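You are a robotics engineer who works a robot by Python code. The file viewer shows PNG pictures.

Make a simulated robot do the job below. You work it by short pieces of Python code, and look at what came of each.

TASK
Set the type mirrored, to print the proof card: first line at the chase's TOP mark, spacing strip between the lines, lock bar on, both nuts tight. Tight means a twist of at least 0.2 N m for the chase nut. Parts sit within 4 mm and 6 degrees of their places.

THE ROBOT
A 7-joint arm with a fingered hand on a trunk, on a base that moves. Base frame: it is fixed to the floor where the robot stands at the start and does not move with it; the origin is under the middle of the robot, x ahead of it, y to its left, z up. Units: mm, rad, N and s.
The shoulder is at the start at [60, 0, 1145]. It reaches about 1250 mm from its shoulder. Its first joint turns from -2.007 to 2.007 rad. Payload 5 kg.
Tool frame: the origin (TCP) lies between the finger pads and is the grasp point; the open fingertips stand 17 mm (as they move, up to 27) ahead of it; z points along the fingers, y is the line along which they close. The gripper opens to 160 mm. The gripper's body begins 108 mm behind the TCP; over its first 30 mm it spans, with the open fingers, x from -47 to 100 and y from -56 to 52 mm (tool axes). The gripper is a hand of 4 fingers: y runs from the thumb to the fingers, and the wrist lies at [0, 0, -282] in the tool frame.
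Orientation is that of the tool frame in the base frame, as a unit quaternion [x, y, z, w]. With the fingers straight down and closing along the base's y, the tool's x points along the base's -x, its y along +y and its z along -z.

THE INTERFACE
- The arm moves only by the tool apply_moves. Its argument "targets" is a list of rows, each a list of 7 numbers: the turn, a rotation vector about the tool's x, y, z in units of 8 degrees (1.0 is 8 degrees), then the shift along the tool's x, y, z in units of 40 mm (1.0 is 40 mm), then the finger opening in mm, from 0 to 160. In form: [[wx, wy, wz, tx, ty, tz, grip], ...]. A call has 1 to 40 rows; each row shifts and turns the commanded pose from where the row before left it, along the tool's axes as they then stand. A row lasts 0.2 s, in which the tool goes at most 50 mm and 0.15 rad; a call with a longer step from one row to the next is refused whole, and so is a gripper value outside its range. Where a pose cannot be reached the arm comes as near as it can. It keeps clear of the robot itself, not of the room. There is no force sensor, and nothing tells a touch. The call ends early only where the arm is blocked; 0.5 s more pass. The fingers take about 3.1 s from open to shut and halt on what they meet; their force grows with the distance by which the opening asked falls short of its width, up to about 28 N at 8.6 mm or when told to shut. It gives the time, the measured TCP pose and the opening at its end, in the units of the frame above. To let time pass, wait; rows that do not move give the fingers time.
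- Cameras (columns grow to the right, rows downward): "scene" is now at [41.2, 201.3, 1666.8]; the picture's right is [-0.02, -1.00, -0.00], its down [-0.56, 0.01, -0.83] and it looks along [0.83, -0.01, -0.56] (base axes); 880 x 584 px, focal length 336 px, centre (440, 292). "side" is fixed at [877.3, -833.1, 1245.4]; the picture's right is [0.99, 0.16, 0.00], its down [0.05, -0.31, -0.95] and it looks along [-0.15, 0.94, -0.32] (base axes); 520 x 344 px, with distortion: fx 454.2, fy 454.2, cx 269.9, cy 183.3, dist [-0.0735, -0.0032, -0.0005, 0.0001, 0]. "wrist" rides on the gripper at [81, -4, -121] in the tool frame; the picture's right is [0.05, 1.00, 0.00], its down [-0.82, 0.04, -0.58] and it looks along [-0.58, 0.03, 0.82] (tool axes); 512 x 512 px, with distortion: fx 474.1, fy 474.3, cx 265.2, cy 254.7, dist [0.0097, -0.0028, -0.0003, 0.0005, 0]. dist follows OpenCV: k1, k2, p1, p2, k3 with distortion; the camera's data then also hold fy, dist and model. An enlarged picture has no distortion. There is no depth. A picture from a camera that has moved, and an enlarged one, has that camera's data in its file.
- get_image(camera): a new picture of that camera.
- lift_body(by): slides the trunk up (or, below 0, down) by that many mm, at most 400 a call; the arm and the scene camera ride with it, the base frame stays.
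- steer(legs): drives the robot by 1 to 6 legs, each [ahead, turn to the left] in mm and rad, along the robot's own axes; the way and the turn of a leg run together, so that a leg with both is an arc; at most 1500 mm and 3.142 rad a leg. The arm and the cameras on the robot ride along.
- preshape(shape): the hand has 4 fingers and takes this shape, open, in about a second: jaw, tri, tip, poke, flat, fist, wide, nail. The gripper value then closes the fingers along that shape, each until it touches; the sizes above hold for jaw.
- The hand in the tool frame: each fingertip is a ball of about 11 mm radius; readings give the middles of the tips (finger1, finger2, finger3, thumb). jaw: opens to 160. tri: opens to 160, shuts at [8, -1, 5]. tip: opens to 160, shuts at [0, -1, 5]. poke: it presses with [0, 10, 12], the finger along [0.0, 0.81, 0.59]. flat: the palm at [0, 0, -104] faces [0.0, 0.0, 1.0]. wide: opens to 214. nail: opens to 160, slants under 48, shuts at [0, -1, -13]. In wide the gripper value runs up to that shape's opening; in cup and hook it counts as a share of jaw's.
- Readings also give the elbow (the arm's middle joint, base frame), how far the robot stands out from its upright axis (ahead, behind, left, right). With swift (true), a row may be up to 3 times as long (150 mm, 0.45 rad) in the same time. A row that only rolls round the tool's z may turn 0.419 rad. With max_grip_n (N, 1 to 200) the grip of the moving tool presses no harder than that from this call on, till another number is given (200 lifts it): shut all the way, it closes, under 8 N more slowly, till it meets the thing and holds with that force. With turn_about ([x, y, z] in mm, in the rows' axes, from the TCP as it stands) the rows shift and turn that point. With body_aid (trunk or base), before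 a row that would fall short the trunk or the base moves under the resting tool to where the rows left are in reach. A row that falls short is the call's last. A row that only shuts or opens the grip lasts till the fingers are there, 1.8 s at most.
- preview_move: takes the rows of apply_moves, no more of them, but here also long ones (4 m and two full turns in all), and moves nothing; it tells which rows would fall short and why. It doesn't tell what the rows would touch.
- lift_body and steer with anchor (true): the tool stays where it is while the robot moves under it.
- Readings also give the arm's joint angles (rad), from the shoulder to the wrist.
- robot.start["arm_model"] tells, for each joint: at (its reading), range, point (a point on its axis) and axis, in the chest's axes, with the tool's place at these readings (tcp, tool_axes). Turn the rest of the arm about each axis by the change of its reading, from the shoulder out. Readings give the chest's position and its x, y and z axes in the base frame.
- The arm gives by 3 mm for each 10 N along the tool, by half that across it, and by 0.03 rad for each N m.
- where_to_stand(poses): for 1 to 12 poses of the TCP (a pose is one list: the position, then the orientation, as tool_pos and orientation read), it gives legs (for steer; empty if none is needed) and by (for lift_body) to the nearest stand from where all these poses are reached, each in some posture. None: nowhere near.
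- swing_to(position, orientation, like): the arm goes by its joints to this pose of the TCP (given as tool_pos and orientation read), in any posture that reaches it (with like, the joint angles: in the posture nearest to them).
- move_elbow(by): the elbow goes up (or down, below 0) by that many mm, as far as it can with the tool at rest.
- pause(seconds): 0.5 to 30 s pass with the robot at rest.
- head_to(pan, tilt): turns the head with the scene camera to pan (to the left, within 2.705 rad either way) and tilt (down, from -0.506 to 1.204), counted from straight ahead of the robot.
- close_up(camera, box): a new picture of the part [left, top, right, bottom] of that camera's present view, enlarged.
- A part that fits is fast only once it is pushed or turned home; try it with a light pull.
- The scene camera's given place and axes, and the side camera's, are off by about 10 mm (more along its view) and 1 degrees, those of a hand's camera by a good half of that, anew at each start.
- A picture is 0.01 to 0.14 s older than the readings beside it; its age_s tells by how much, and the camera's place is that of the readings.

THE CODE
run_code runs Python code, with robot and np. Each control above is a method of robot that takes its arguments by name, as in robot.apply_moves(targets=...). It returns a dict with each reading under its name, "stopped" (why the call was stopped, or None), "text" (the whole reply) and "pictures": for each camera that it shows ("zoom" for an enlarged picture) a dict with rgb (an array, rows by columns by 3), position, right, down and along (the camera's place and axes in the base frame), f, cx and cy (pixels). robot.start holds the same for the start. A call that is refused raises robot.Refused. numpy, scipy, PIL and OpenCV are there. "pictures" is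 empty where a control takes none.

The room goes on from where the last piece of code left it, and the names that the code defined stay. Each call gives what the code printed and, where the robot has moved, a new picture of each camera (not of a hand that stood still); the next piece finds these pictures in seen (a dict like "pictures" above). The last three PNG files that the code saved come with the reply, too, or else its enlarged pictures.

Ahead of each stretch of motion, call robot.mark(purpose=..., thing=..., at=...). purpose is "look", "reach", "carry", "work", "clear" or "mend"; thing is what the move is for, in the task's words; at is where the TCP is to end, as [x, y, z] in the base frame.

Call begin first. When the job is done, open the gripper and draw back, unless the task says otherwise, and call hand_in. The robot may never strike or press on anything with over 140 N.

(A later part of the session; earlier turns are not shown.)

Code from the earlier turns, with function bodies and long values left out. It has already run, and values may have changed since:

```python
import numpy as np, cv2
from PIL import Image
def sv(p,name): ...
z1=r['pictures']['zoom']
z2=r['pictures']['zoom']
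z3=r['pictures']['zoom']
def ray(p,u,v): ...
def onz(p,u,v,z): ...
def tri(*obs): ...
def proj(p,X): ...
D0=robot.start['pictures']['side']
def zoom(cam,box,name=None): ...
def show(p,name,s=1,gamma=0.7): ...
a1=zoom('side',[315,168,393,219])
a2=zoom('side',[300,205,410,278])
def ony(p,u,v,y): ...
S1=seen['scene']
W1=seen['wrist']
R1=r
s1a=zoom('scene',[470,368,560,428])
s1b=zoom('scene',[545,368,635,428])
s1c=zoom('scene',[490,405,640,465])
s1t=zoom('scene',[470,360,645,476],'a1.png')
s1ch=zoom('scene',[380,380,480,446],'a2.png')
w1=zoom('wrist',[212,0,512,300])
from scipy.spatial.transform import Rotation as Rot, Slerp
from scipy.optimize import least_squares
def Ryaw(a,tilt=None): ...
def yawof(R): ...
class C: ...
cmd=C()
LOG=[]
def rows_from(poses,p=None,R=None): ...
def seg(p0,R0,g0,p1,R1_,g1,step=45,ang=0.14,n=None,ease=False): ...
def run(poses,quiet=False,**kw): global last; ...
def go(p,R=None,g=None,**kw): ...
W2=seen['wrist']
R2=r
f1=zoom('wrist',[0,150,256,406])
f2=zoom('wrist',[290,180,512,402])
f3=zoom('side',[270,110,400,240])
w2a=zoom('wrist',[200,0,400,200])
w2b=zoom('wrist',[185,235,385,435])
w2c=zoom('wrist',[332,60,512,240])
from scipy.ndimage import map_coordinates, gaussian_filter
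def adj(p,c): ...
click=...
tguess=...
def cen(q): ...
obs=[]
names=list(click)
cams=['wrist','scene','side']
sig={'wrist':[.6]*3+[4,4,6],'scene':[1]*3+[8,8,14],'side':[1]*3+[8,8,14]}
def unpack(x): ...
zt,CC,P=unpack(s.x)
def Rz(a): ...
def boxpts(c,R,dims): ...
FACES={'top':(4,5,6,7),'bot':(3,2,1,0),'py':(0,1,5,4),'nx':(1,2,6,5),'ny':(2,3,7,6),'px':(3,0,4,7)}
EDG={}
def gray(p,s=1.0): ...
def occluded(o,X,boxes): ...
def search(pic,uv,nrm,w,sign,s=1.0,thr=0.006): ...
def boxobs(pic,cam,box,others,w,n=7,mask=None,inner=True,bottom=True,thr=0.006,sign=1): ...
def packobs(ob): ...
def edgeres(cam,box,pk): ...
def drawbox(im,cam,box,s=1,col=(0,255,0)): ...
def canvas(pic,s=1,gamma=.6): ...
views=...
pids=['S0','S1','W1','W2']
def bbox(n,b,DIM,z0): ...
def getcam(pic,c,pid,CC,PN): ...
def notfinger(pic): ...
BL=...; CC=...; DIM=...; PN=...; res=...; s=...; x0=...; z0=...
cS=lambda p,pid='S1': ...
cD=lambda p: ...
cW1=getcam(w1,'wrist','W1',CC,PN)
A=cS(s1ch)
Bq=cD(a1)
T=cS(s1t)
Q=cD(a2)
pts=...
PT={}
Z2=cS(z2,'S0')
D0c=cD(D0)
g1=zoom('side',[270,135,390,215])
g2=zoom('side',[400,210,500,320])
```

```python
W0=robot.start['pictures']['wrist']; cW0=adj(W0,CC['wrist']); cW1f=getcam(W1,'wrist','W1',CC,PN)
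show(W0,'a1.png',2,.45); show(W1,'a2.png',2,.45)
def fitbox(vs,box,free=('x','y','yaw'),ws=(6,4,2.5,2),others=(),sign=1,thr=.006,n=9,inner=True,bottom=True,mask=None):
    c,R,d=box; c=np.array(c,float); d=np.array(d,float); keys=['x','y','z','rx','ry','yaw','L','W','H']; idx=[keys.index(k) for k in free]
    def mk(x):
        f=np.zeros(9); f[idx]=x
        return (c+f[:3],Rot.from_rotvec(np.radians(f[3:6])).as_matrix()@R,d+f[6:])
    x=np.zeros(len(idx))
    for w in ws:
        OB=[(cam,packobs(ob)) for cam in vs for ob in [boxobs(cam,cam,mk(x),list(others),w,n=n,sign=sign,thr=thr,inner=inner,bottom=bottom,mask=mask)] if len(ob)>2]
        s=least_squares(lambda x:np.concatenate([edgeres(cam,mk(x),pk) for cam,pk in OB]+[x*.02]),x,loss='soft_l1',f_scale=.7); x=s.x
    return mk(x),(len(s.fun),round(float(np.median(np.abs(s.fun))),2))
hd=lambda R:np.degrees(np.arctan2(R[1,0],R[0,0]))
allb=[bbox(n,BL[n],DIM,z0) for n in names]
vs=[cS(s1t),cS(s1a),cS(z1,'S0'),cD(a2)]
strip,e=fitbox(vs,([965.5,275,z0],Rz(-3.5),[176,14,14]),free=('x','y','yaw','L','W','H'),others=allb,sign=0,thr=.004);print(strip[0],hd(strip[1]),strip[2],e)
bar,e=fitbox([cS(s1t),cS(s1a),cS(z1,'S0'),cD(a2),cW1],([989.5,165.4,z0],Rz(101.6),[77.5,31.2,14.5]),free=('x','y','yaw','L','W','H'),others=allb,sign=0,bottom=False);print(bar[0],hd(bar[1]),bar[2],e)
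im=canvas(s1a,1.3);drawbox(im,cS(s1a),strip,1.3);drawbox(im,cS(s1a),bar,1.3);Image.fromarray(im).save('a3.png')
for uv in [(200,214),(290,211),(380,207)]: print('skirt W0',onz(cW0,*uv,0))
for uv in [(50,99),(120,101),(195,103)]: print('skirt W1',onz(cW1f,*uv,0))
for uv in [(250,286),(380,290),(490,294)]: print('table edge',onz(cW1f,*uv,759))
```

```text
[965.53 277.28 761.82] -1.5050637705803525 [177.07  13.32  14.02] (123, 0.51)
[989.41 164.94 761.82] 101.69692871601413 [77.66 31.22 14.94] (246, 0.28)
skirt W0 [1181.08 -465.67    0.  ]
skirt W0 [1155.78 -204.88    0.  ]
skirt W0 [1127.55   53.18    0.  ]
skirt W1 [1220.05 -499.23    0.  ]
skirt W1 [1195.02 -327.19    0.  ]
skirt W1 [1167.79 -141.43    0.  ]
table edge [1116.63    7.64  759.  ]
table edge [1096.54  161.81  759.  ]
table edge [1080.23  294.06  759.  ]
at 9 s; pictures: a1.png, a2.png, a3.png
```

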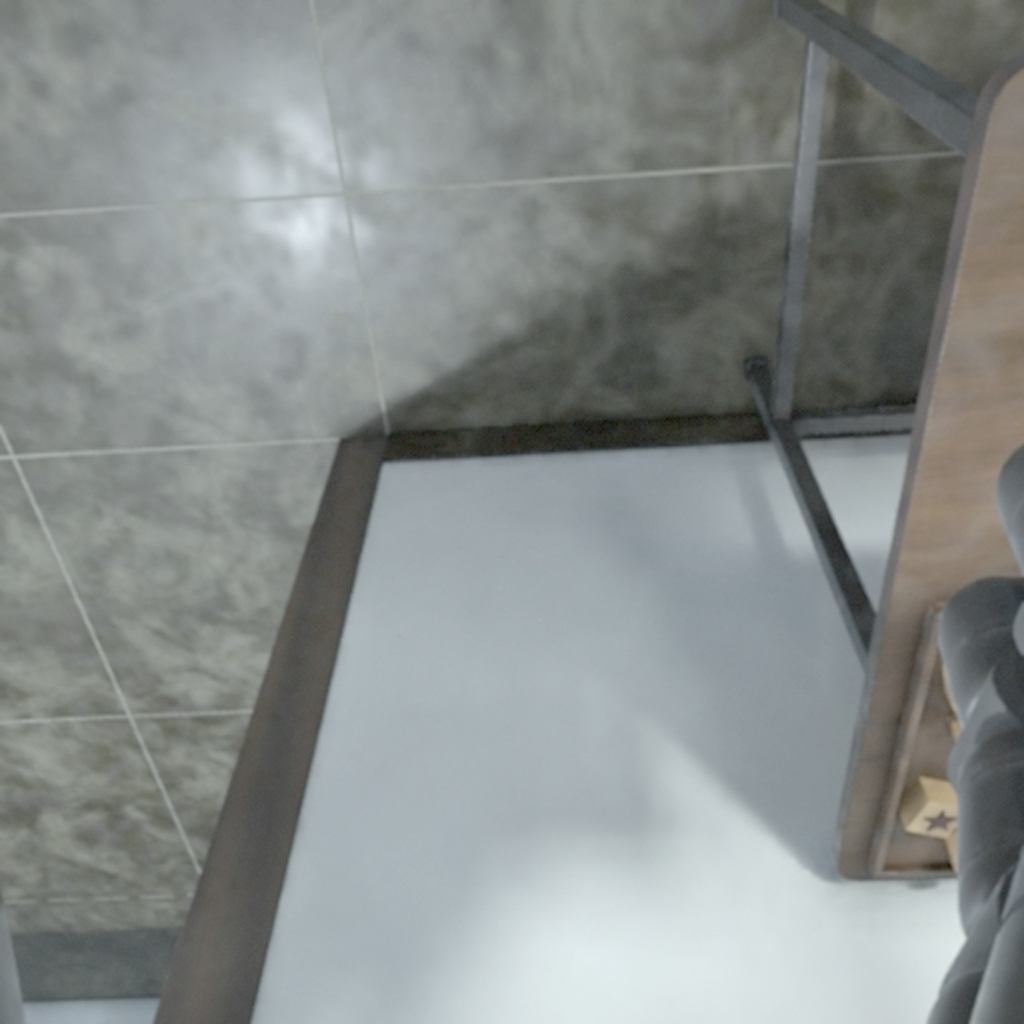

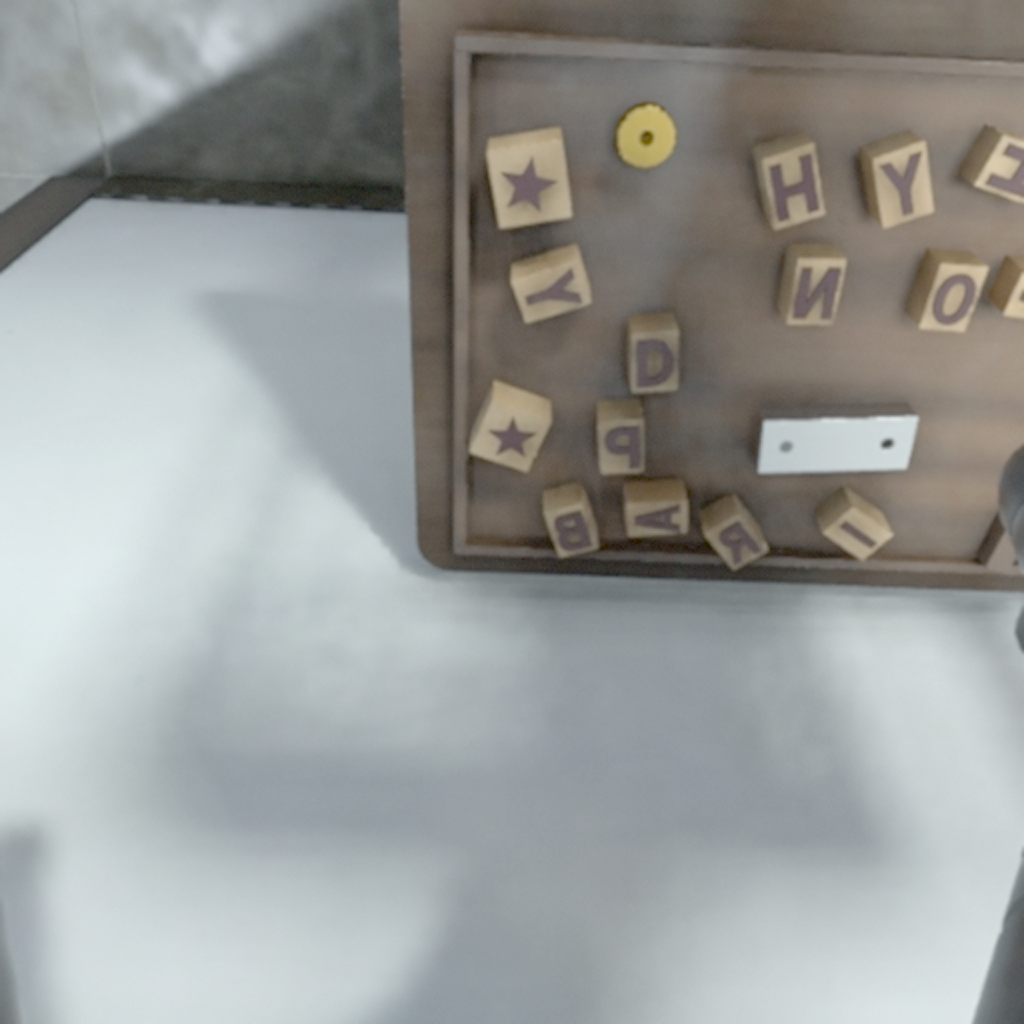

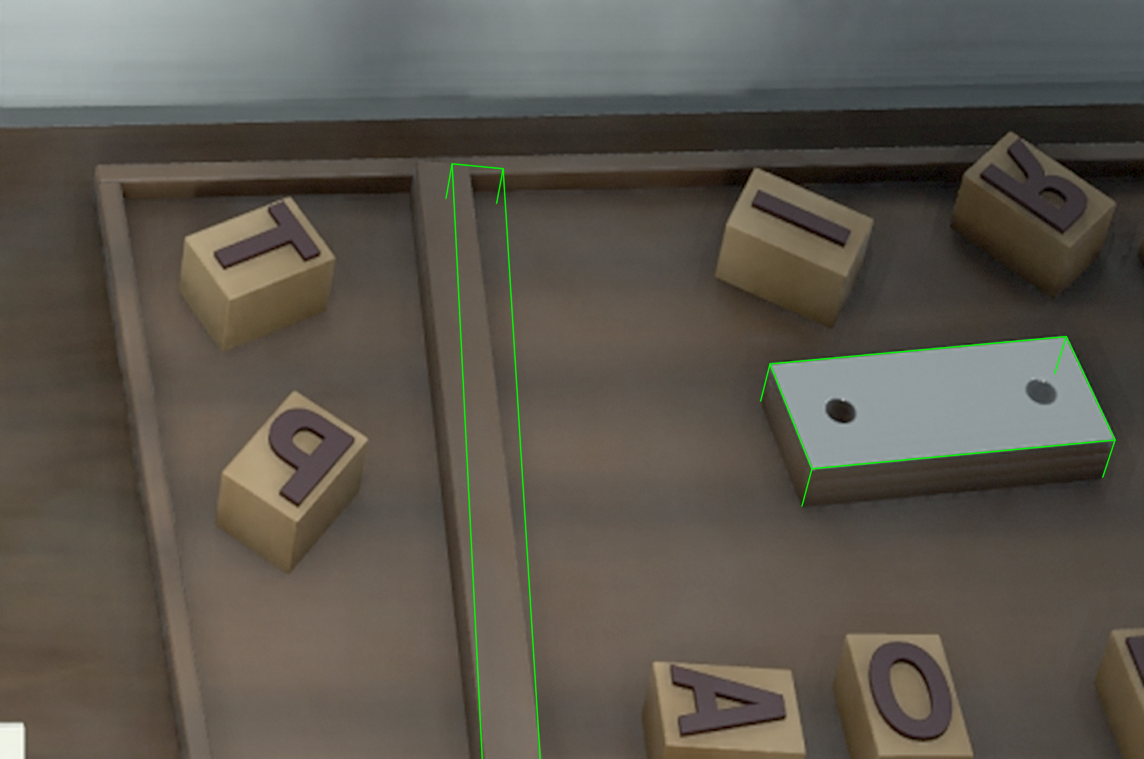

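```python
import time
strip,e=fitbox(vs,([965.5,282,z0],Rz(0.9),[176,14,14]),free=('x','y','yaw','L','W','H'),others=allb,sign=0,thr=.004);print(strip[0],hd(strip[1]),strip[2],e)
robot.mark(purpose='reach',thing='star sort',at=[883.6,-14.9,788])
r=robot.preshape(shape='tip'); cmd.g=160
r=go([883.6,-14.9,822],Ryaw(108.5),42,n=12)
print(r['fingertips'])
```

```text
[965.57 281.91 761.82] 1.5140828164246731 [178.06  13.66  14.96] (178, 0.33)
t 13.2 pos [883.4, -16.0, 822.6] dp [-0.2 -1.1  0.6] dr [ 0.11  0.02 -0.2 ] grip 40.2 q [0.801, 0.756, 0.34, 1.927, -0.463, 0.536, -1.923] stopped None
[[29.5, 123.5, -14.4], [-0.2, 30.2, 6.0], [-30.5, 123.6, -13.8], [0.3, -34.1, 3.5]]
at 13 s; pictures: scene, wrist, side
```

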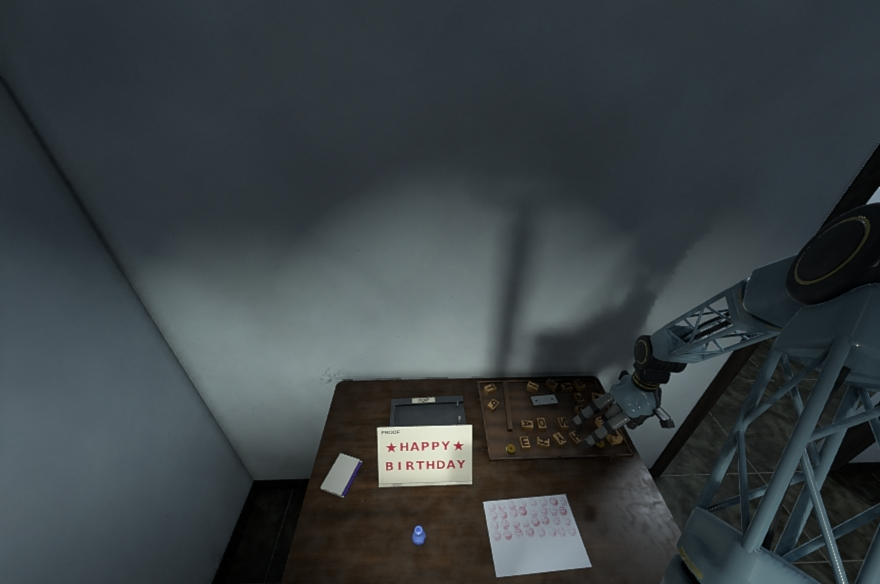

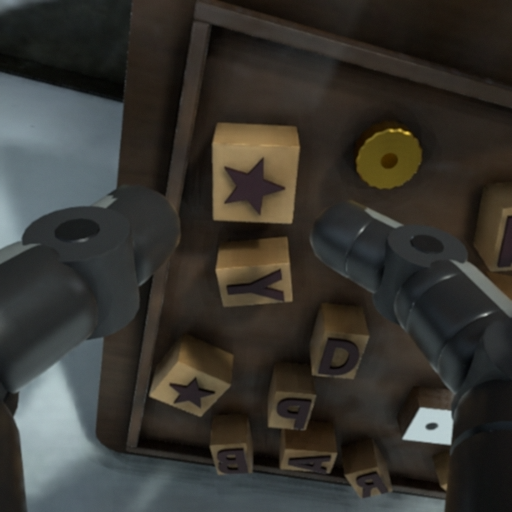

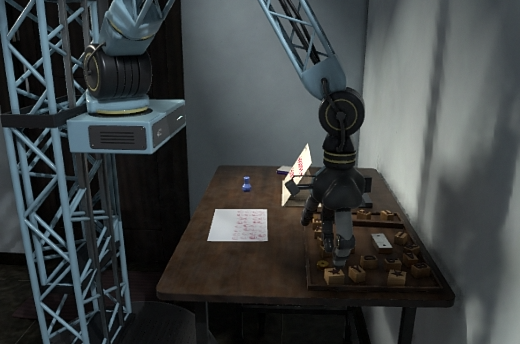

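```python
W3=seen['wrist'];R3=r
def snap(cam='wrist'): return robot.get_image(camera=cam)['pictures'][cam]
w3a=zoom('wrist',[90,90,400,400]);w3b=zoom('wrist',[130,280,362,512]); w3f=zoom('wrist',[0,0,512,512])
h1=zoom('side',[270,140,410,290]); h2=zoom('scene',[560,360,700,460])
def tipsW(r):
    R=Rot.from_quat(r['orientation']).as_matrix(); return np.array(r['tool_pos'])+np.array(r['fingertips'])@R.T
def drawball(im,cam,X,rad,s=1,col=(255,0,0)):
    d=X-cam['position'];D=np.linalg.norm(d);d=d/D;e1=np.cross(d,[0,0,1.1]);e1/=np.linalg.norm(e1);e2=np.cross(d,e1)
    t=np.linspace(0,2*np.pi,60);k=np.sqrt(1-(rad/D)**2)
    U=proj(cam,X-d*rad*rad/D+rad*k*(np.cos(t)[:,None]*e1+np.sin(t)[:,None]*e2))*s
    cv2.polylines(im,[np.int32((U-.5)*16)],True,col,1,cv2.LINE_AA,4)
for nm,cam,s in (('a1.png',adj(w3a,CC['wrist']),2),('a2.png',cD(h1),2),('a3.png',cS(h2),1.4)):
    im=canvas(cam,s,.45)
    for X,rad in zip(tipsW(R3),(11,11,11,13)): drawball(im,cam,X,rad,s)
    if nm=='a1.png':
        for n in names: drawbox(im,cam,bbox(n,BL[n],DIM,z0),s)
    Image.fromarray(im).save(nm)
```

```text
at 13 s; pictures: a1.png, a2.png, a3.png
```

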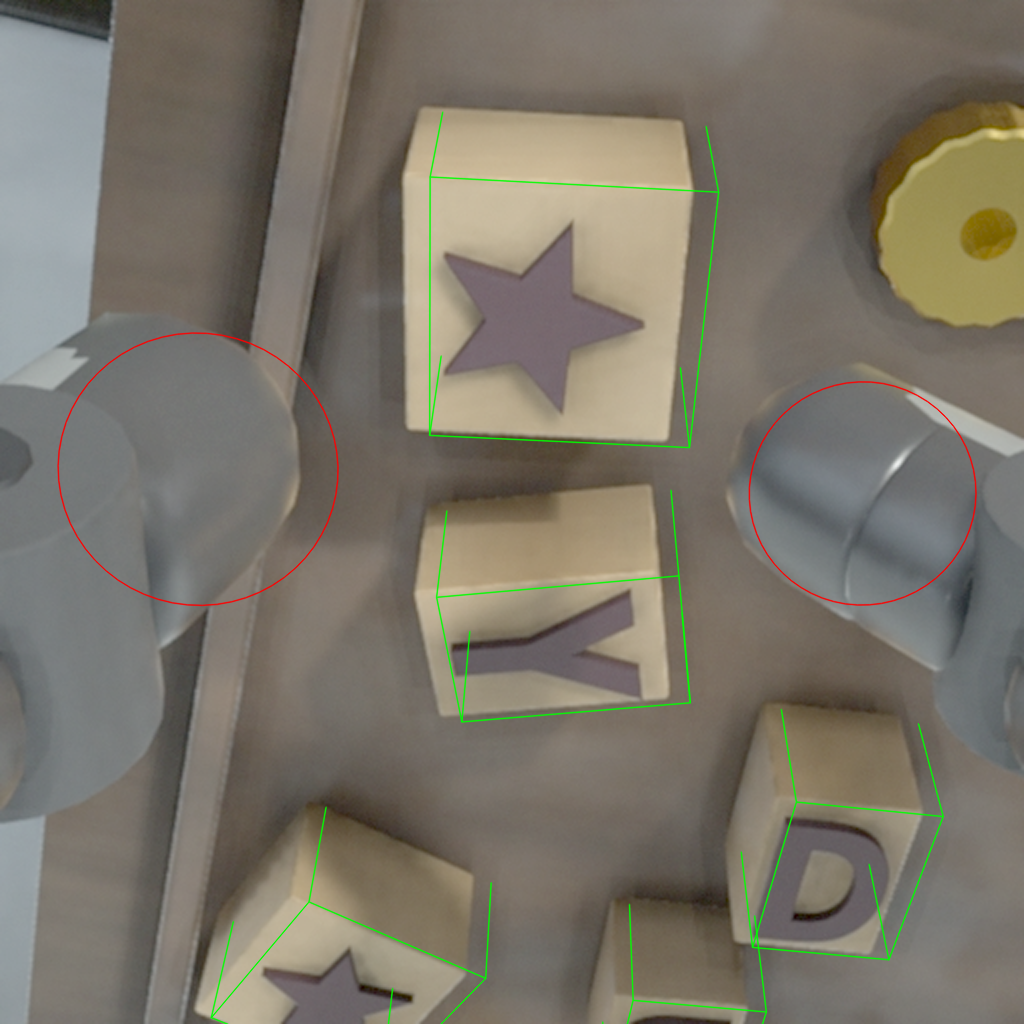

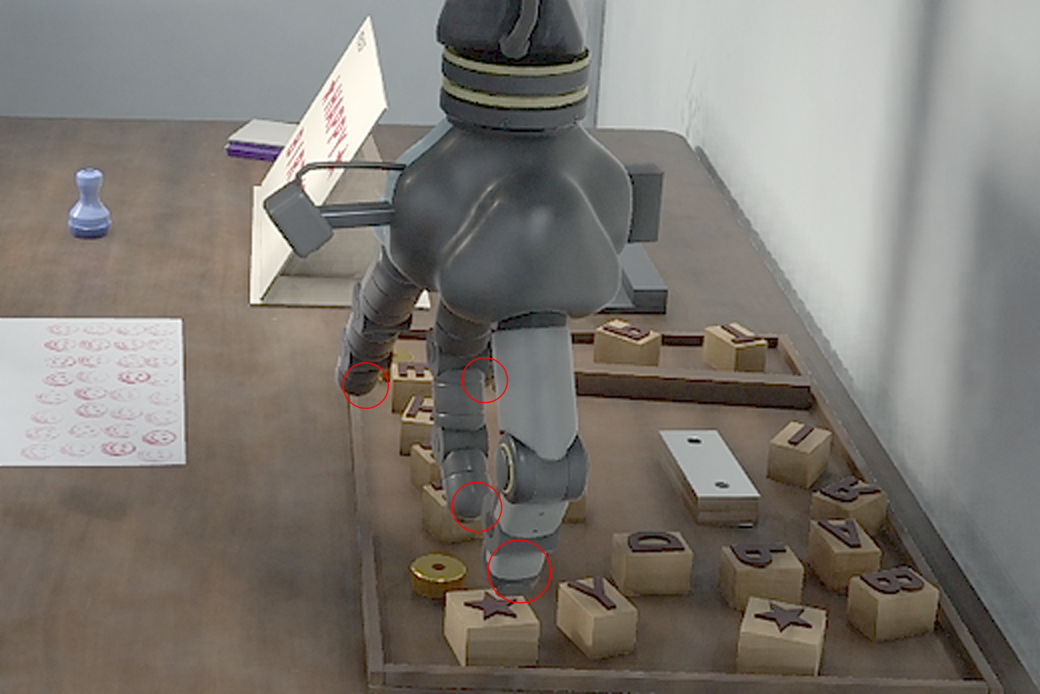

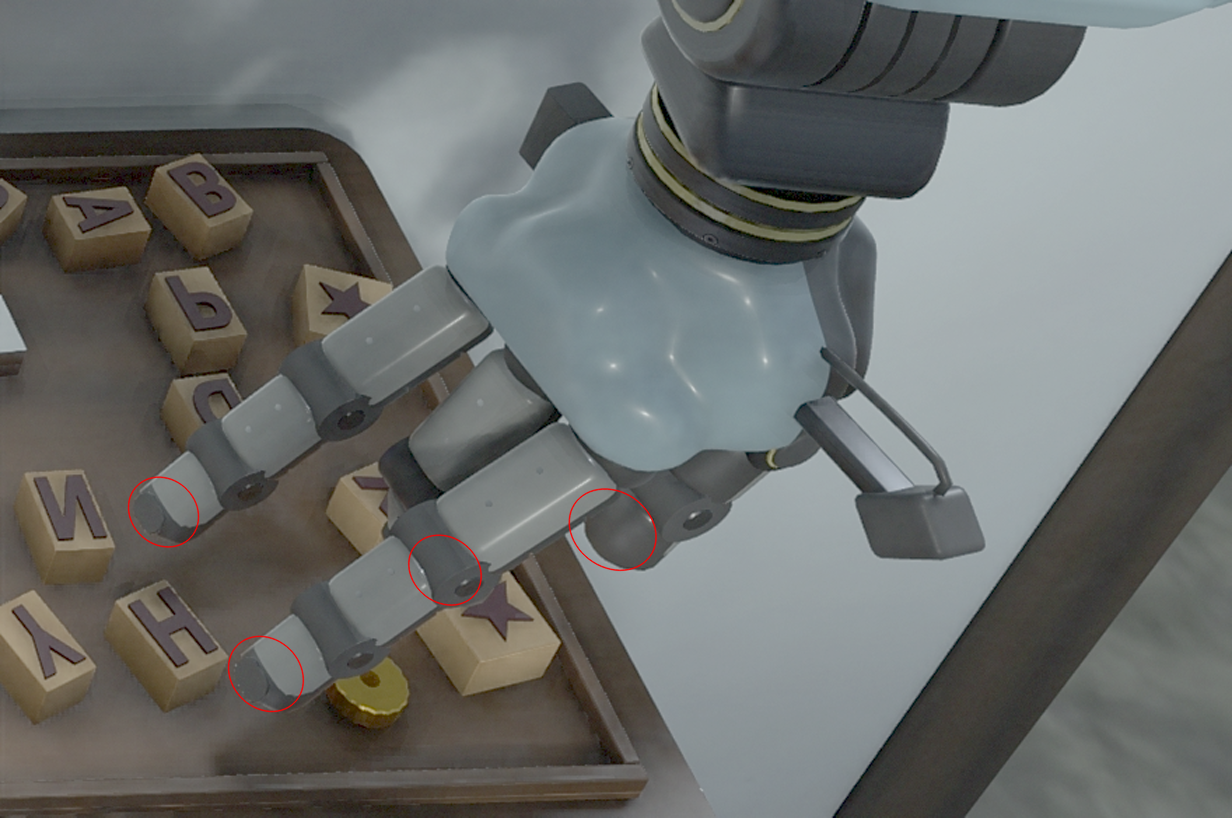

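```python
AM=robot.start['arm_model']
def FK(q):
    at=np.array(AM['at']);T=np.eye(4);pts=[]
    for i in range(7):
        a=np.array(AM['axis'][i]);a/=np.linalg.norm(a);p=np.array(AM['point'][i])
        pts.append(T[:3,:3]@p+T[:3,3])
        M=np.eye(4);M[:3,:3]=Rot.from_rotvec(a*(q[i]-at[i])).as_matrix();M[:3,3]=p-M[:3,:3]@p;T=T@M
    return T[:3,:3]@np.array(AM['tcp'])+T[:3,3],T[:3,:3]@np.array(AM['tool_axes']).T,np.array(pts)
def FKW(r):
    p,R,pts=FK(r['joint angles']);C_=np.array(r['chest axes']).T;c=np.array(r['chest position'])
    return C_@p+c,C_@R,pts@C_.T+c
for W,rr in ((W0,robot.start),(W1,R1),(W2,R2),(W3,R3),(w3a,R3)):
    Rt=Rot.from_quat(rr['orientation']).as_matrix(); p,Rf,_=FKW(rr)
    M=np.stack([W['right'],W['down'],W['along']],1)
    print(W['position'],Rt.T@(W['position']-np.array(rr['tool_pos'])),Rf.T@(W['position']-p),p-rr['tool_pos'],np.degrees(Rot.from_matrix(Rt.T@M).as_rotvec()),np.degrees(Rot.from_matrix(Rf.T@M).as_rotvec()))
print(robot.preview_move(targets=[[0,0,0,0,0,0,42]]).keys())
```

```text
[ 473.  -323.1 1193.5] [  79.9   -3.8 -121. ] [  79.45   -3.65 -122.78] [-0.39 -0.09 -1.73] [-28.15 -26.63  84.08] [-28.08 -26.64  83.98]
[ 766.6  -37.8 1194.7] [  79.04   -3.32 -121.67] [  80.11   -4.24 -121.69] [ 0.78  0.86 -0.15] [-28.08 -26.64  84.08] [-28.18 -26.68  83.98]
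[ 802.8  -36.9 1021.1] [  81.17   -1.39 -121.06] [  80.88   -2.25 -121.24] [-0.33  0.64 -0.11] [-28.09 -26.7   83.85] [-28.12 -26.6   83.91]
[809.  -44.4 943.8] [  79.52   -3.36 -121.23] [  81.59   -4.54 -122.01] [ 1.6   1.68 -0.79] [-27.94 -26.69  84.  ] [-27.99 -26.67  84.05]
[809.  -44.4 943.8] [  79.52   -3.36 -121.23] [  81.59   -4.54 -122.01] [ 1.6   1.68 -0.79] [-27.94 -26.69  84.  ] [-27.99 -26.67  84.05]
dict_keys(['stopped', 'text', 'every row is in reach', 'fingertips at the last pose, as now bent (base frame)', 'pictures'])
at 13 s; pictures: scene, wrist, side
```

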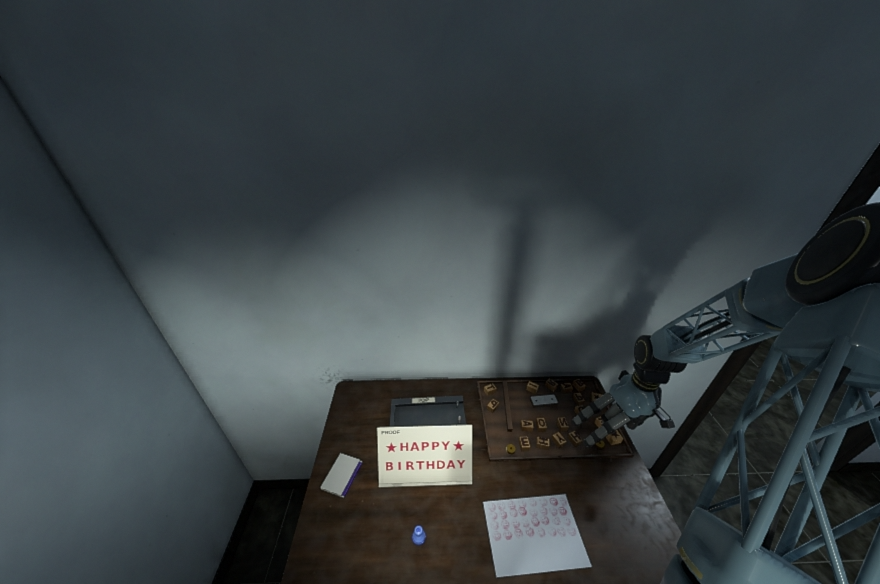

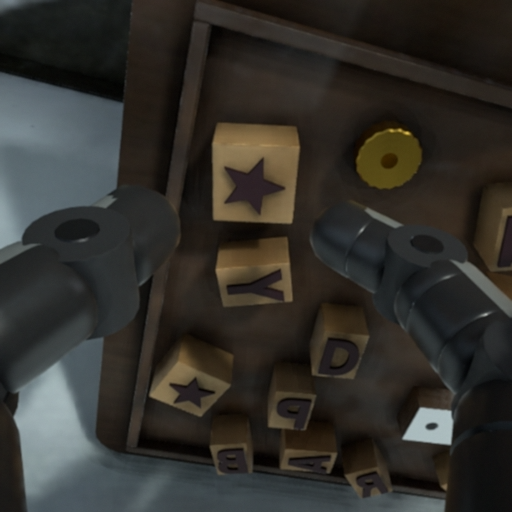

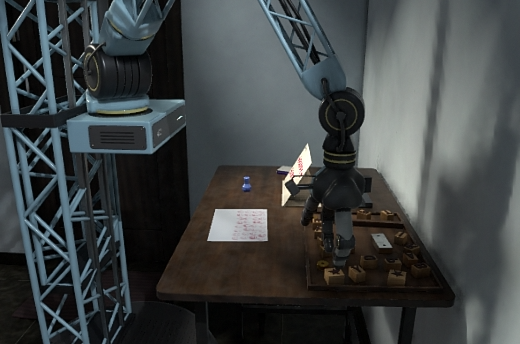

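```python
M0=np.stack([[0.0517,0.9987,-0.0008],[-0.816,0.0417,-0.5765],[-0.5757,0.0304,0.8171]],1); U_,_,V_=np.linalg.svd(M0);M0=U_@V_
P0=np.array([80.5,-3.6,-121.2])
def wcam(pic,p,R,mc=None):
    mc=MC if mc is None else mc
    M=R@M0@Rot.from_rotvec(np.radians(mc[:3])).as_matrix()
    q=dict(pic);q['position']=p+R@(P0+mc[3:]);q['right'],q['down'],q['along']=M.T;return q
def rpose(r): return np.array(r['tool_pos'],float),Rot.from_quat(r['orientation']).as_matrix()
def pert(p,R,e): return p+e[3:],Rot.from_rotvec(np.radians(e[:3])).as_matrix()@R
TP={'W1':rpose(R1),'W2':rpose(R2),'W3':rpose(R3)}
TP['W2']=((TP['W2'][0]+LOG[0]['p'])/2,TP['W2'][1]);TP['W3']=((TP['W3'][0]+LOG[1]['p'])/2,TP['W3'][1])
MC=np.r_[CC['wrist'][:3],M0@CC['wrist'][3:]+[0,2,0]]
def ballobs(cam,X,rad,toward,w,span=(-60,60),n=14):
    c=proj(cam,X)[0];rp=rad*cam['f']/((X-cam['position'])@cam['along']);d=proj(cam,toward)[0]-c;a0=np.arctan2(d[1],d[0])
    a=a0+np.radians(np.linspace(*span,n));nr=np.stack([np.cos(a),np.sin(a)],1)
    q,ok,b=search(cam,c+nr*rp,nr,w,0,thr=.003);return q[ok]
def ballres(cam,X,rad,q):
    d=np.array([ray(cam,*u)[1] for u in q]);v=X-cam['position']
    return np.linalg.norm(v-(d@v)[:,None]*d,axis=1)-rad
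# hand-picked outline points (display px / 2)
tipobs=[(w3a,'W3',np.array([0,30.3,6.]),0,np.array([(727,495),(731,460),(740,432),(770,398),(738,528),(765,556)])/2),
        (w3a,'W3',np.array([0,-34,3.8]),1,np.array([(299,475),(295,410),(270,365),(243,343),(215,327),(291,510),(265,548)])/2),
        (f2,'W2',np.array([0,32.9,-11.8]),0,np.array([(177,420),(185,375),(205,330),(190,490),(236,553),(236,293)])/2),
        (f1,'W2',np.array([-.2,-37.2,-11.3]),1,np.array([(648,430),(640,380),(620,345),(575,300),(635,515),(595,565)])/2)]
wviews=[(w1,'W1'),(w2a,'W2'),(w2b,'W2'),(w2c,'W2'),(w3a,'W3'),(w3b,'W3')]
fviews=[v for v in views if v[1]!='wrist']
WE={k:np.zeros(6) for k in TP}; RAD=np.array([11,13.])
def ba(ws=(8,4,2.5),use=None):
    global z0,DIM,CC,MC,PN,WE,BL,RAD
    wk=list(WE); fc=['scene','side']; sp=['S0','S1']
    for w in ws:
        OB=[]
        for pic,c,pid in fviews+[(a,'wrist',b) for a,b in wviews]:
            cam=wcam(pic,*pert(*TP[pid],WE[pid])) if c=='wrist' else getcam(pic,c,pid,CC,PN)
            mk=notfinger(pic) if c=='wrist' and pid!='W1' else None
            pres=[n for n in names if use is None or pid not in use or n in use[pid]]
            for n in pres:
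                ob=boxobs(pic,cam,bbox(n,BL[n],DIM,z0),[bbox(m,BL[m],DIM,z0) for m in pres if m!=n],w if c=='wrist' else min(w,3),n=5,mask=mk)
                if len(ob)>3: OB.append((pic,c,pid,n,packobs(ob)))
        o=37+6*len(wk)
        def unp(x): return x[0],x[1:5],x[5:7],x[7:13],{c:x[13+6*i:19+6*i] for i,c in enumerate(fc)},{p:x[25+6*i:31+6*i] for i,p in enumerate(sp)},{p:x[37+6*i:43+6*i] for i,p in enumerate(wk)},{n:x[o+3*i:o+3+3*i] for i,n in enumerate(names)}
        def res(x):
            z,D,rad,mc,cc,pn,we,B=unp(x);out=[];cache={}
            for pic,c,pid,n,pk in OB:
                if id(pic) not in cache: cache[id(pic)]=wcam(pic,*pert(*TP[pid],we[pid]),mc) if c=='wrist' else getcam(pic,c,pid,cc,pn)
                out.append(edgeres(cache[id(pic)],bbox(n,B[n],D,z),pk)/1.3)
            for pic,pid,X,k,q in tipobs: out.append(ballres(wcam(pic,np.zeros(3),np.eye(3),mc),X,rad[k],q)/.7)
            out+=[mc/np.array([.7]*3+[5]*3),(rad-[11,13])/.5]+[cc[c]/np.array(sig[c]) for c in fc]+[pn[p]/np.array([.08]*3+[1]*3) for p in sp]+[we[p]/np.array([.1]*3+[.5]*3) for p in wk]
            return np.concatenate(out)
        x0=np.r_[z0,DIM,RAD,MC,np.concatenate([CC[c] for c in fc]),np.concatenate([PN[p] for p in sp]),np.concatenate([WE[p] for p in wk]),np.concatenate([BL[n] for n in names])]
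        s=least_squares(res,x0,loss='soft_l1',max_nfev=8,x_scale='jac');z0,DIM,RAD,MC,cc,pn,WE,BL=unp(s.x);CC.update(cc);PN.update(pn)
        print(len(s.fun),np.median(np.abs(s.fun)),z0,DIM,RAD,MC)
    print(CC,WE)
    for pic,pid,X,k,q in tipobs: print(ballres(wcam(pic,np.zeros(3),np.eye(3)),X,RAD[k],q))
ba()
print(BL['S2'])
cam=wcam(w3a,*pert(*TP['W3'],WE['W3']));im=canvas(cam,2,.45)
p,R=pert(*TP['W3'],WE['W3'])
for X,rad in zip(p+np.array(R3['fingertips'])@R.T,(11,11,11,13)): drawball(im,cam,X,rad,2)
for n in names: drawbox(im,cam,bbox(n,BL[n],DIM,z0),2)
Image.fromarray(im).save('a1.png')
for nm,cam,s in (('a2.png',cD(h1),2),('a3.png',cS(h2),1.4)):
    im=canvas(cam,s,.45)
    for X,rad in zip(p+np.array(R3['fingertips'])@R.T,(11,11,11,13)): drawball(im,cam,X,rad,s)
    Image.fromarray(im).save(nm)
```

```text
4233 0.25164297854101764 761.8255322410984 [31.82 21.92 33.19 20.24] [10.58 11.76] [-0.12  0.37 -0.46  3.47  2.49 -2.46]
4230 0.24915964933211127 755.1604760804007 [31.87 21.95 33.23 20.24] [10.94 13.01] [-0.14  0.29 -0.46 -1.87  3.32  3.89]
4166 0.2333868959383822 755.0482024142333 [31.89 21.95 33.22 20.33] [10.92 13.02] [-0.14  0.3  -0.46 -1.86  3.31  3.87]
{'wrist': array([-0.11,  0.39, -0.33,  0.64, -1.85, -3.91]), 'scene': array([-1.13,  0.15, -0.24, -0.2 , -2.15, 15.57]), 'side': array([-0.15, -0.01, -0.67,  7.22,  9.78, -4.28])} {'W1': array([-0.  ,  0.03, -0.06,  0.18, -0.1 ,  0.02]), 'W2': array([ 0.01,  0.  ,  0.11, -0.89, -0.08, -0.2 ]), 'W3': array([-0.01, -0.03, -0.01,  0.26,  0.19,  0.2 ])}
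[ 0.83  0.59  0.57  0.1   0.57 -0.23]
[-0.15  0.25  0.39  0.18  0.15 -0.11 -0.37]
[-0.34 -0.46 -0.47 -0.24 -0.22 -0.46]
[ 0.01  0.01 -0.3  -0.72  0.4   0.13]
[888.54 -12.84 108.64]
at 13 s; pictures: a1.png, a2.png, a3.png
```

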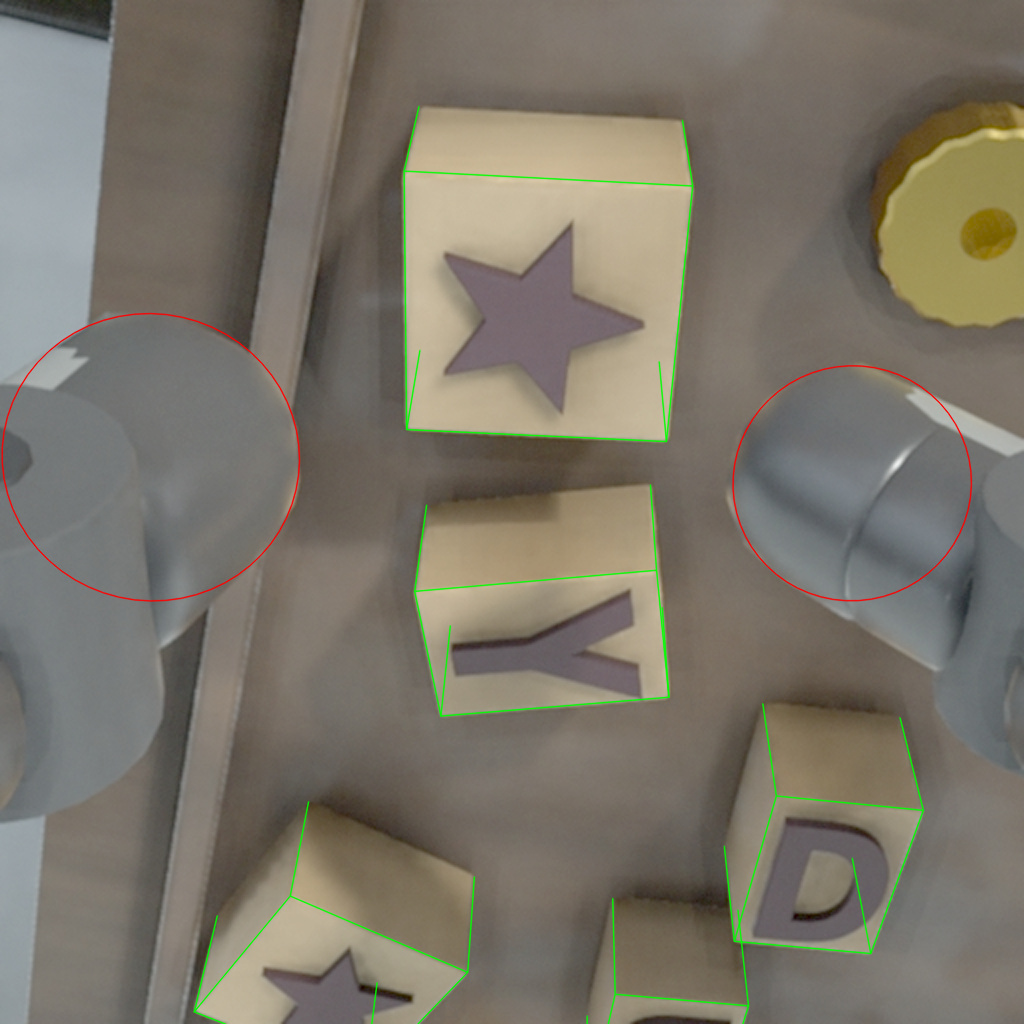

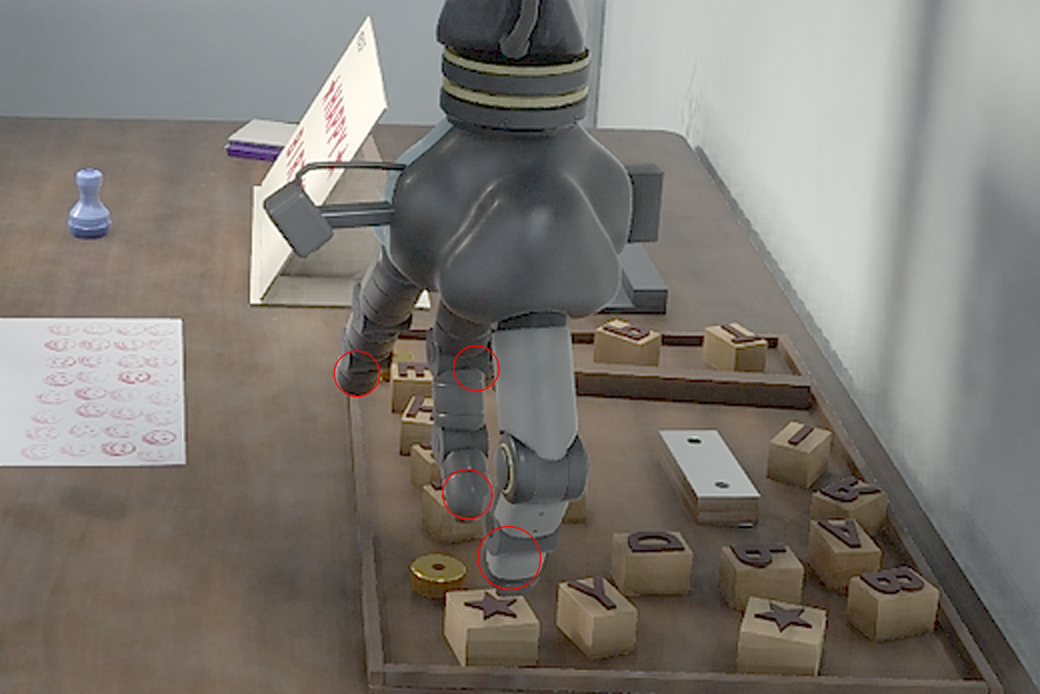

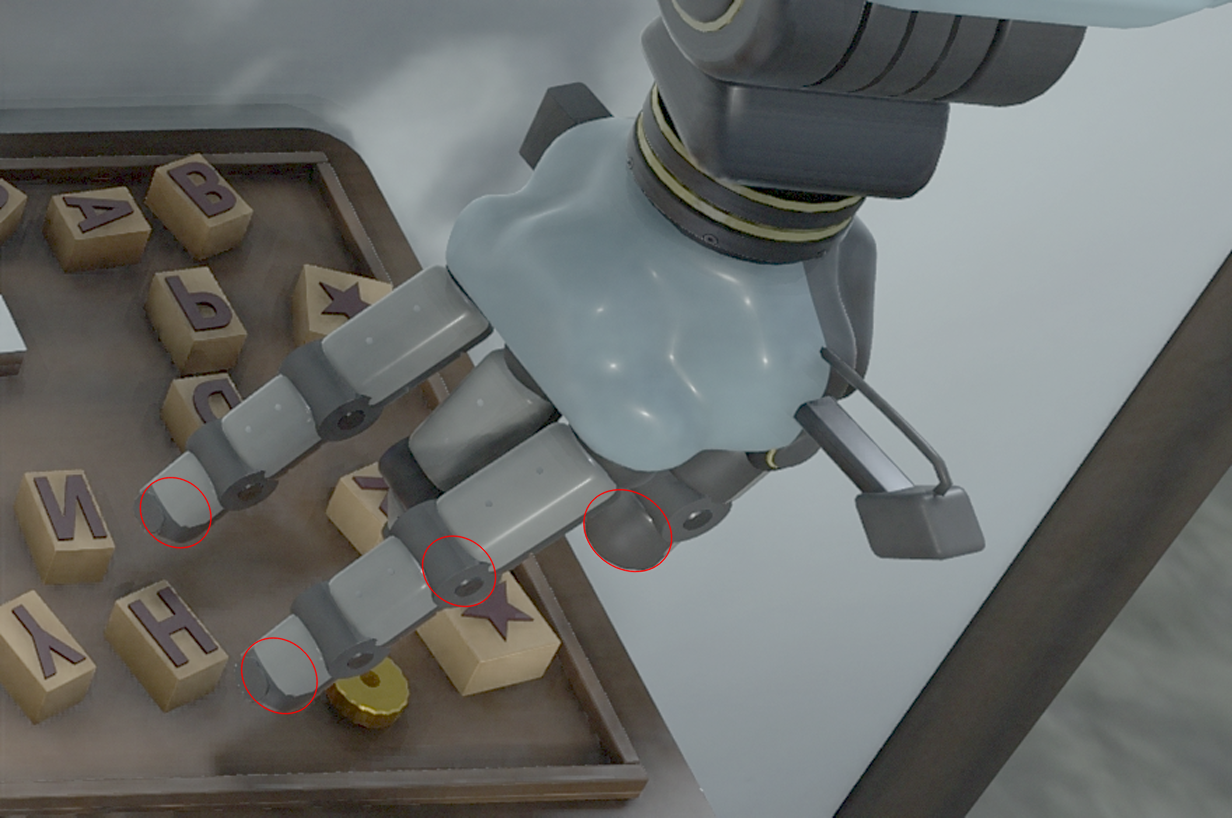

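```python
p,R=pert(*TP['W3'],WE['W3']);tw=p+np.array([[30,123.6,-14.2],[0,30.3,6],[-30,123.6,-14.2],[0,-34,3.8]])@R.T
print(proj(cD(D0),tw),proj(cS(S1),tw))
h3=zoom('side',[290,212,377,282]);h4=zoom('scene',[610,400,680,446])
for nm,cam,s in (('a1.png',cD(h3),2),('a2.png',cS(h4),1.2)):
    im=canvas(cam,s,.4)
    for X,rad in zip(tw,(11,11,11,13)): drawball(im,cam,X,rad,s)
    Image.fromarray(im).save(nm)
show(cD(h3),'a3.png',2,.4)
```

```text
[[304.94 221.52]
 [329.08 247.6 ]
 [330.97 220.07]
 [338.35 261.49]] [[588.94 442.82]
 [610.85 429.88]
 [576.33 422.72]
 [631.32 424.81]]
at 13 s; pictures: a1.png, a2.png, a3.png
```

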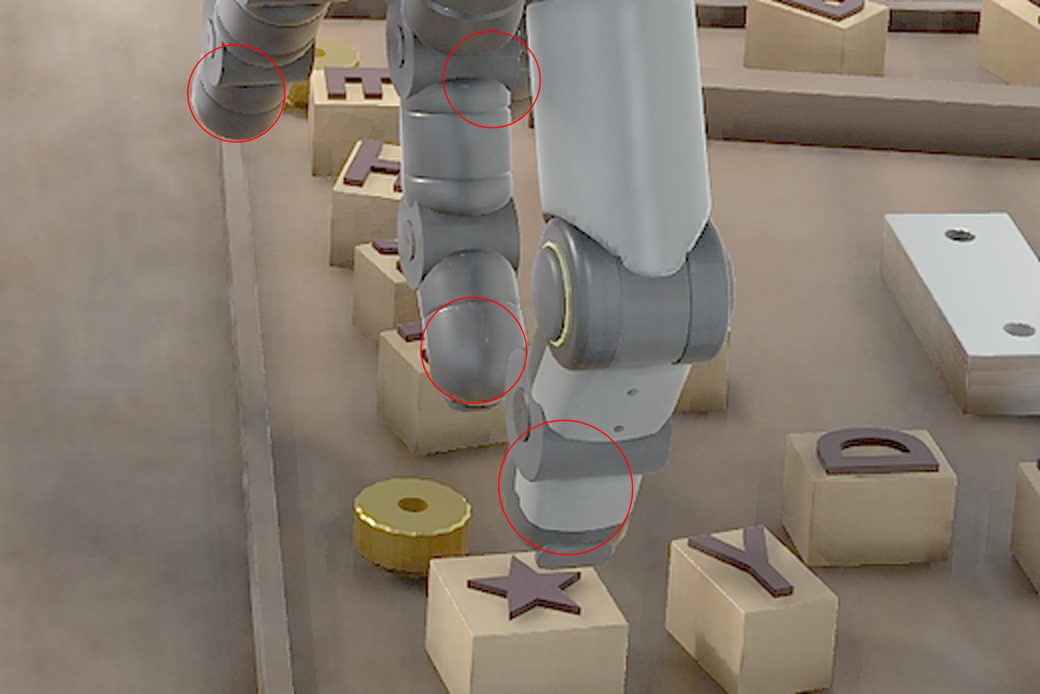

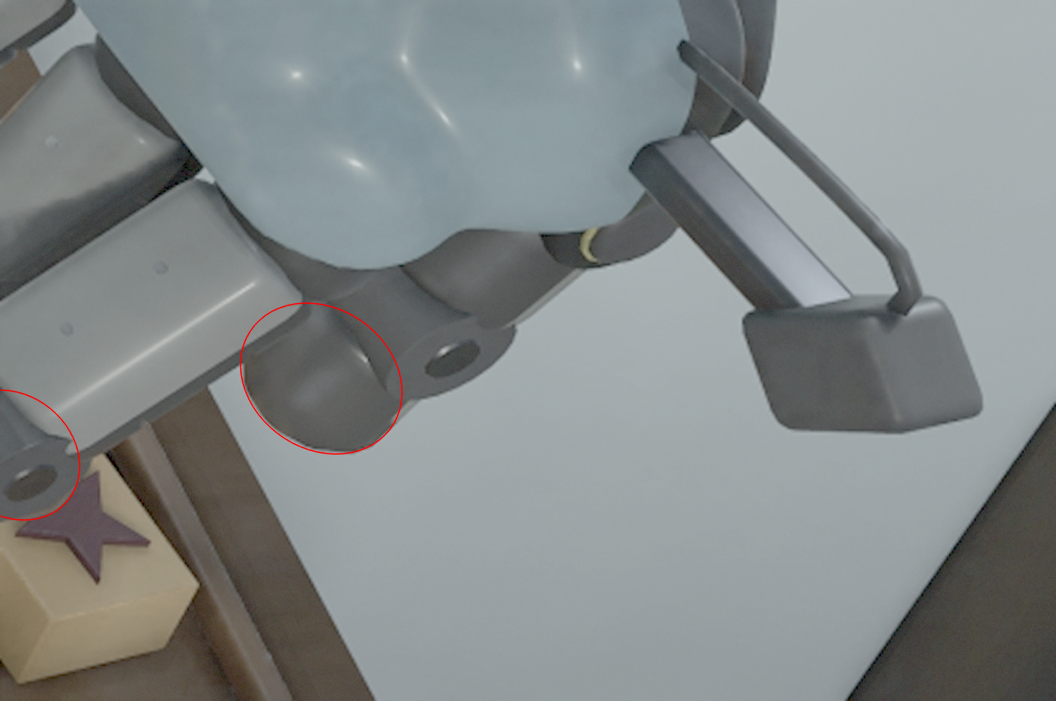

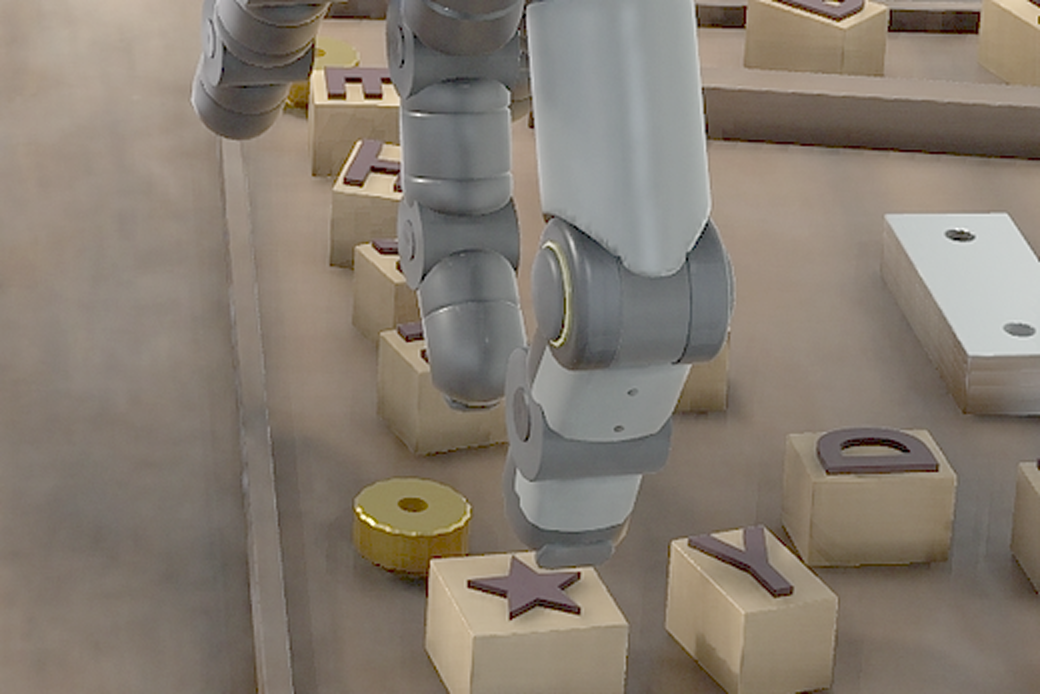

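```python
def tcam(pic): return wcam(pic,np.zeros(3),np.eye(3))
def onx(cam,u,v,x):
    o,d=ray(cam,u,v);return o+d*(x-o[0])/d[0]
def totool(cam,p,R):
    q=dict(cam);q['position']=R.T@(cam['position']-p)
    for k in('right','down','along'): q[k]=R.T@cam[k]
    return q
print('nail shape thumb nail',[onx(tcam(f1),u/2,v/2,7) for u,v in ((497,250),(520,248),(552,257),(570,292))],'thumb back',[onx(tcam(f1),u/2,v/2,8) for u,v in ((228,295),(475,238))])
print('nail shape finger nail',[onx(tcam(f2),u/2,v/2,5.5) for u,v in ((310,241),(265,248),(245,268),(236,293))],'back',[onx(tcam(f2),u/2,v/2,7) for u,v in ((670,320),(335,235))])
print('joints nail',onx(tcam(f1),55/2,372/2,17),onx(tcam(f2),848/2,403/2,13))
print('joints tip',onx(tcam(W3),77,231,17),onx(tcam(W3),427,244,13))
p3,R3m=pert(*TP['W3'],WE['W3']); hs=totool(cD(h3),p3,R3m); hc_=totool(cS(h4),p3,R3m); hs1=totool(cD(h1),p3,R3m); hc2=totool(cS(h2),p3,R3m)
print('thumb DIP',tri((tcam(W3),77,231),(hs,521/2,415/2),(hc_,453/1.2,358/1.2)))
print('finger DIP',tri((tcam(W3),427,244),(hs,408/2,240/2)))
print('thumb PIP cap',onx(hs,547/2,296/2,20),'finger PIP',onx(hs,398/2,38/2,14))
print('camera box',tri((hs1,263/2,205/2),(hc2,985/1.4,548/1.4)),'back box',tri((hs1,663/2,170/2),(hc2,583/1.4,83/1.4)))
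print('splay joints',[onx(hc2,u/1.4,v/1.4,43) for u,v in ((462,587),(358,660))])
p2,R2m=pert(*TP['W2'],WE['W2'])
n1=zoom('wrist',[100,170,200,270]);n2=zoom('wrist',[295,175,395,275])
show(n1,'a1.png',1.5,.4);show(n2,'a2.png',1.5,.4)
im=canvas(cD(f3),2,.45)
for X,rad in zip(p2+np.array(R2['fingertips'])@R2m.T,(11,11,11,13)): drawball(im,cD(f3),X,rad,2)
Image.fromarray(cv2.resize(im[380:660,340:680],None,fx=3,fy=3,interpolation=cv2.INTER_CUBIC)).save('a3.png')
```

```text
nail shape thumb nail [array([  7.  , -36.55,   1.42]), array([  7.  , -35.  ,   1.87]), array([  7.  , -32.49,   0.85]), array([  7.  , -30.24,  -3.73])] thumb back [array([  8.  , -52.2 ,  -7.93]), array([  8.  , -37.97,   1.27])]
nail shape finger nail [array([ 5.5 , 31.13, -0.37]), array([ 5.5 , 28.1 , -1.47]), array([ 5.5 , 26.5 , -3.91]), array([ 5.5 , 25.56, -6.77])] back [array([ 7.  , 51.16, -9.57]), array([ 7.  , 32.2 , -1.91])]
joints nail [ 17.   -51.92 -30.56] [ 13.    54.24 -25.58]
joints tip [ 17.   -40.13 -24.51] [ 13.    45.41 -16.27]
thumb DIP (array([ 12.75, -43.14, -17.89]), [0.2, 0.3, 0.3])
finger DIP (array([ 10.45,  47.23, -12.21]), [0.1, 0.1])
thumb PIP cap [ 20.   -75.06 -58.84] finger PIP [ 14.    50.47 -57.31]
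camera box (array([ 103.53,   -9.29, -149.33]), [0.6, 0.6]) back box (array([ -64.37,   -6.31, -156.19]), [0.1, 0.1])
splay joints [array([ 43.  ,  86.34, -71.27]), array([ 43.  , 112.76, -41.32])]
at 13 s; pictures: a1.png, a2.png, a3.png
```

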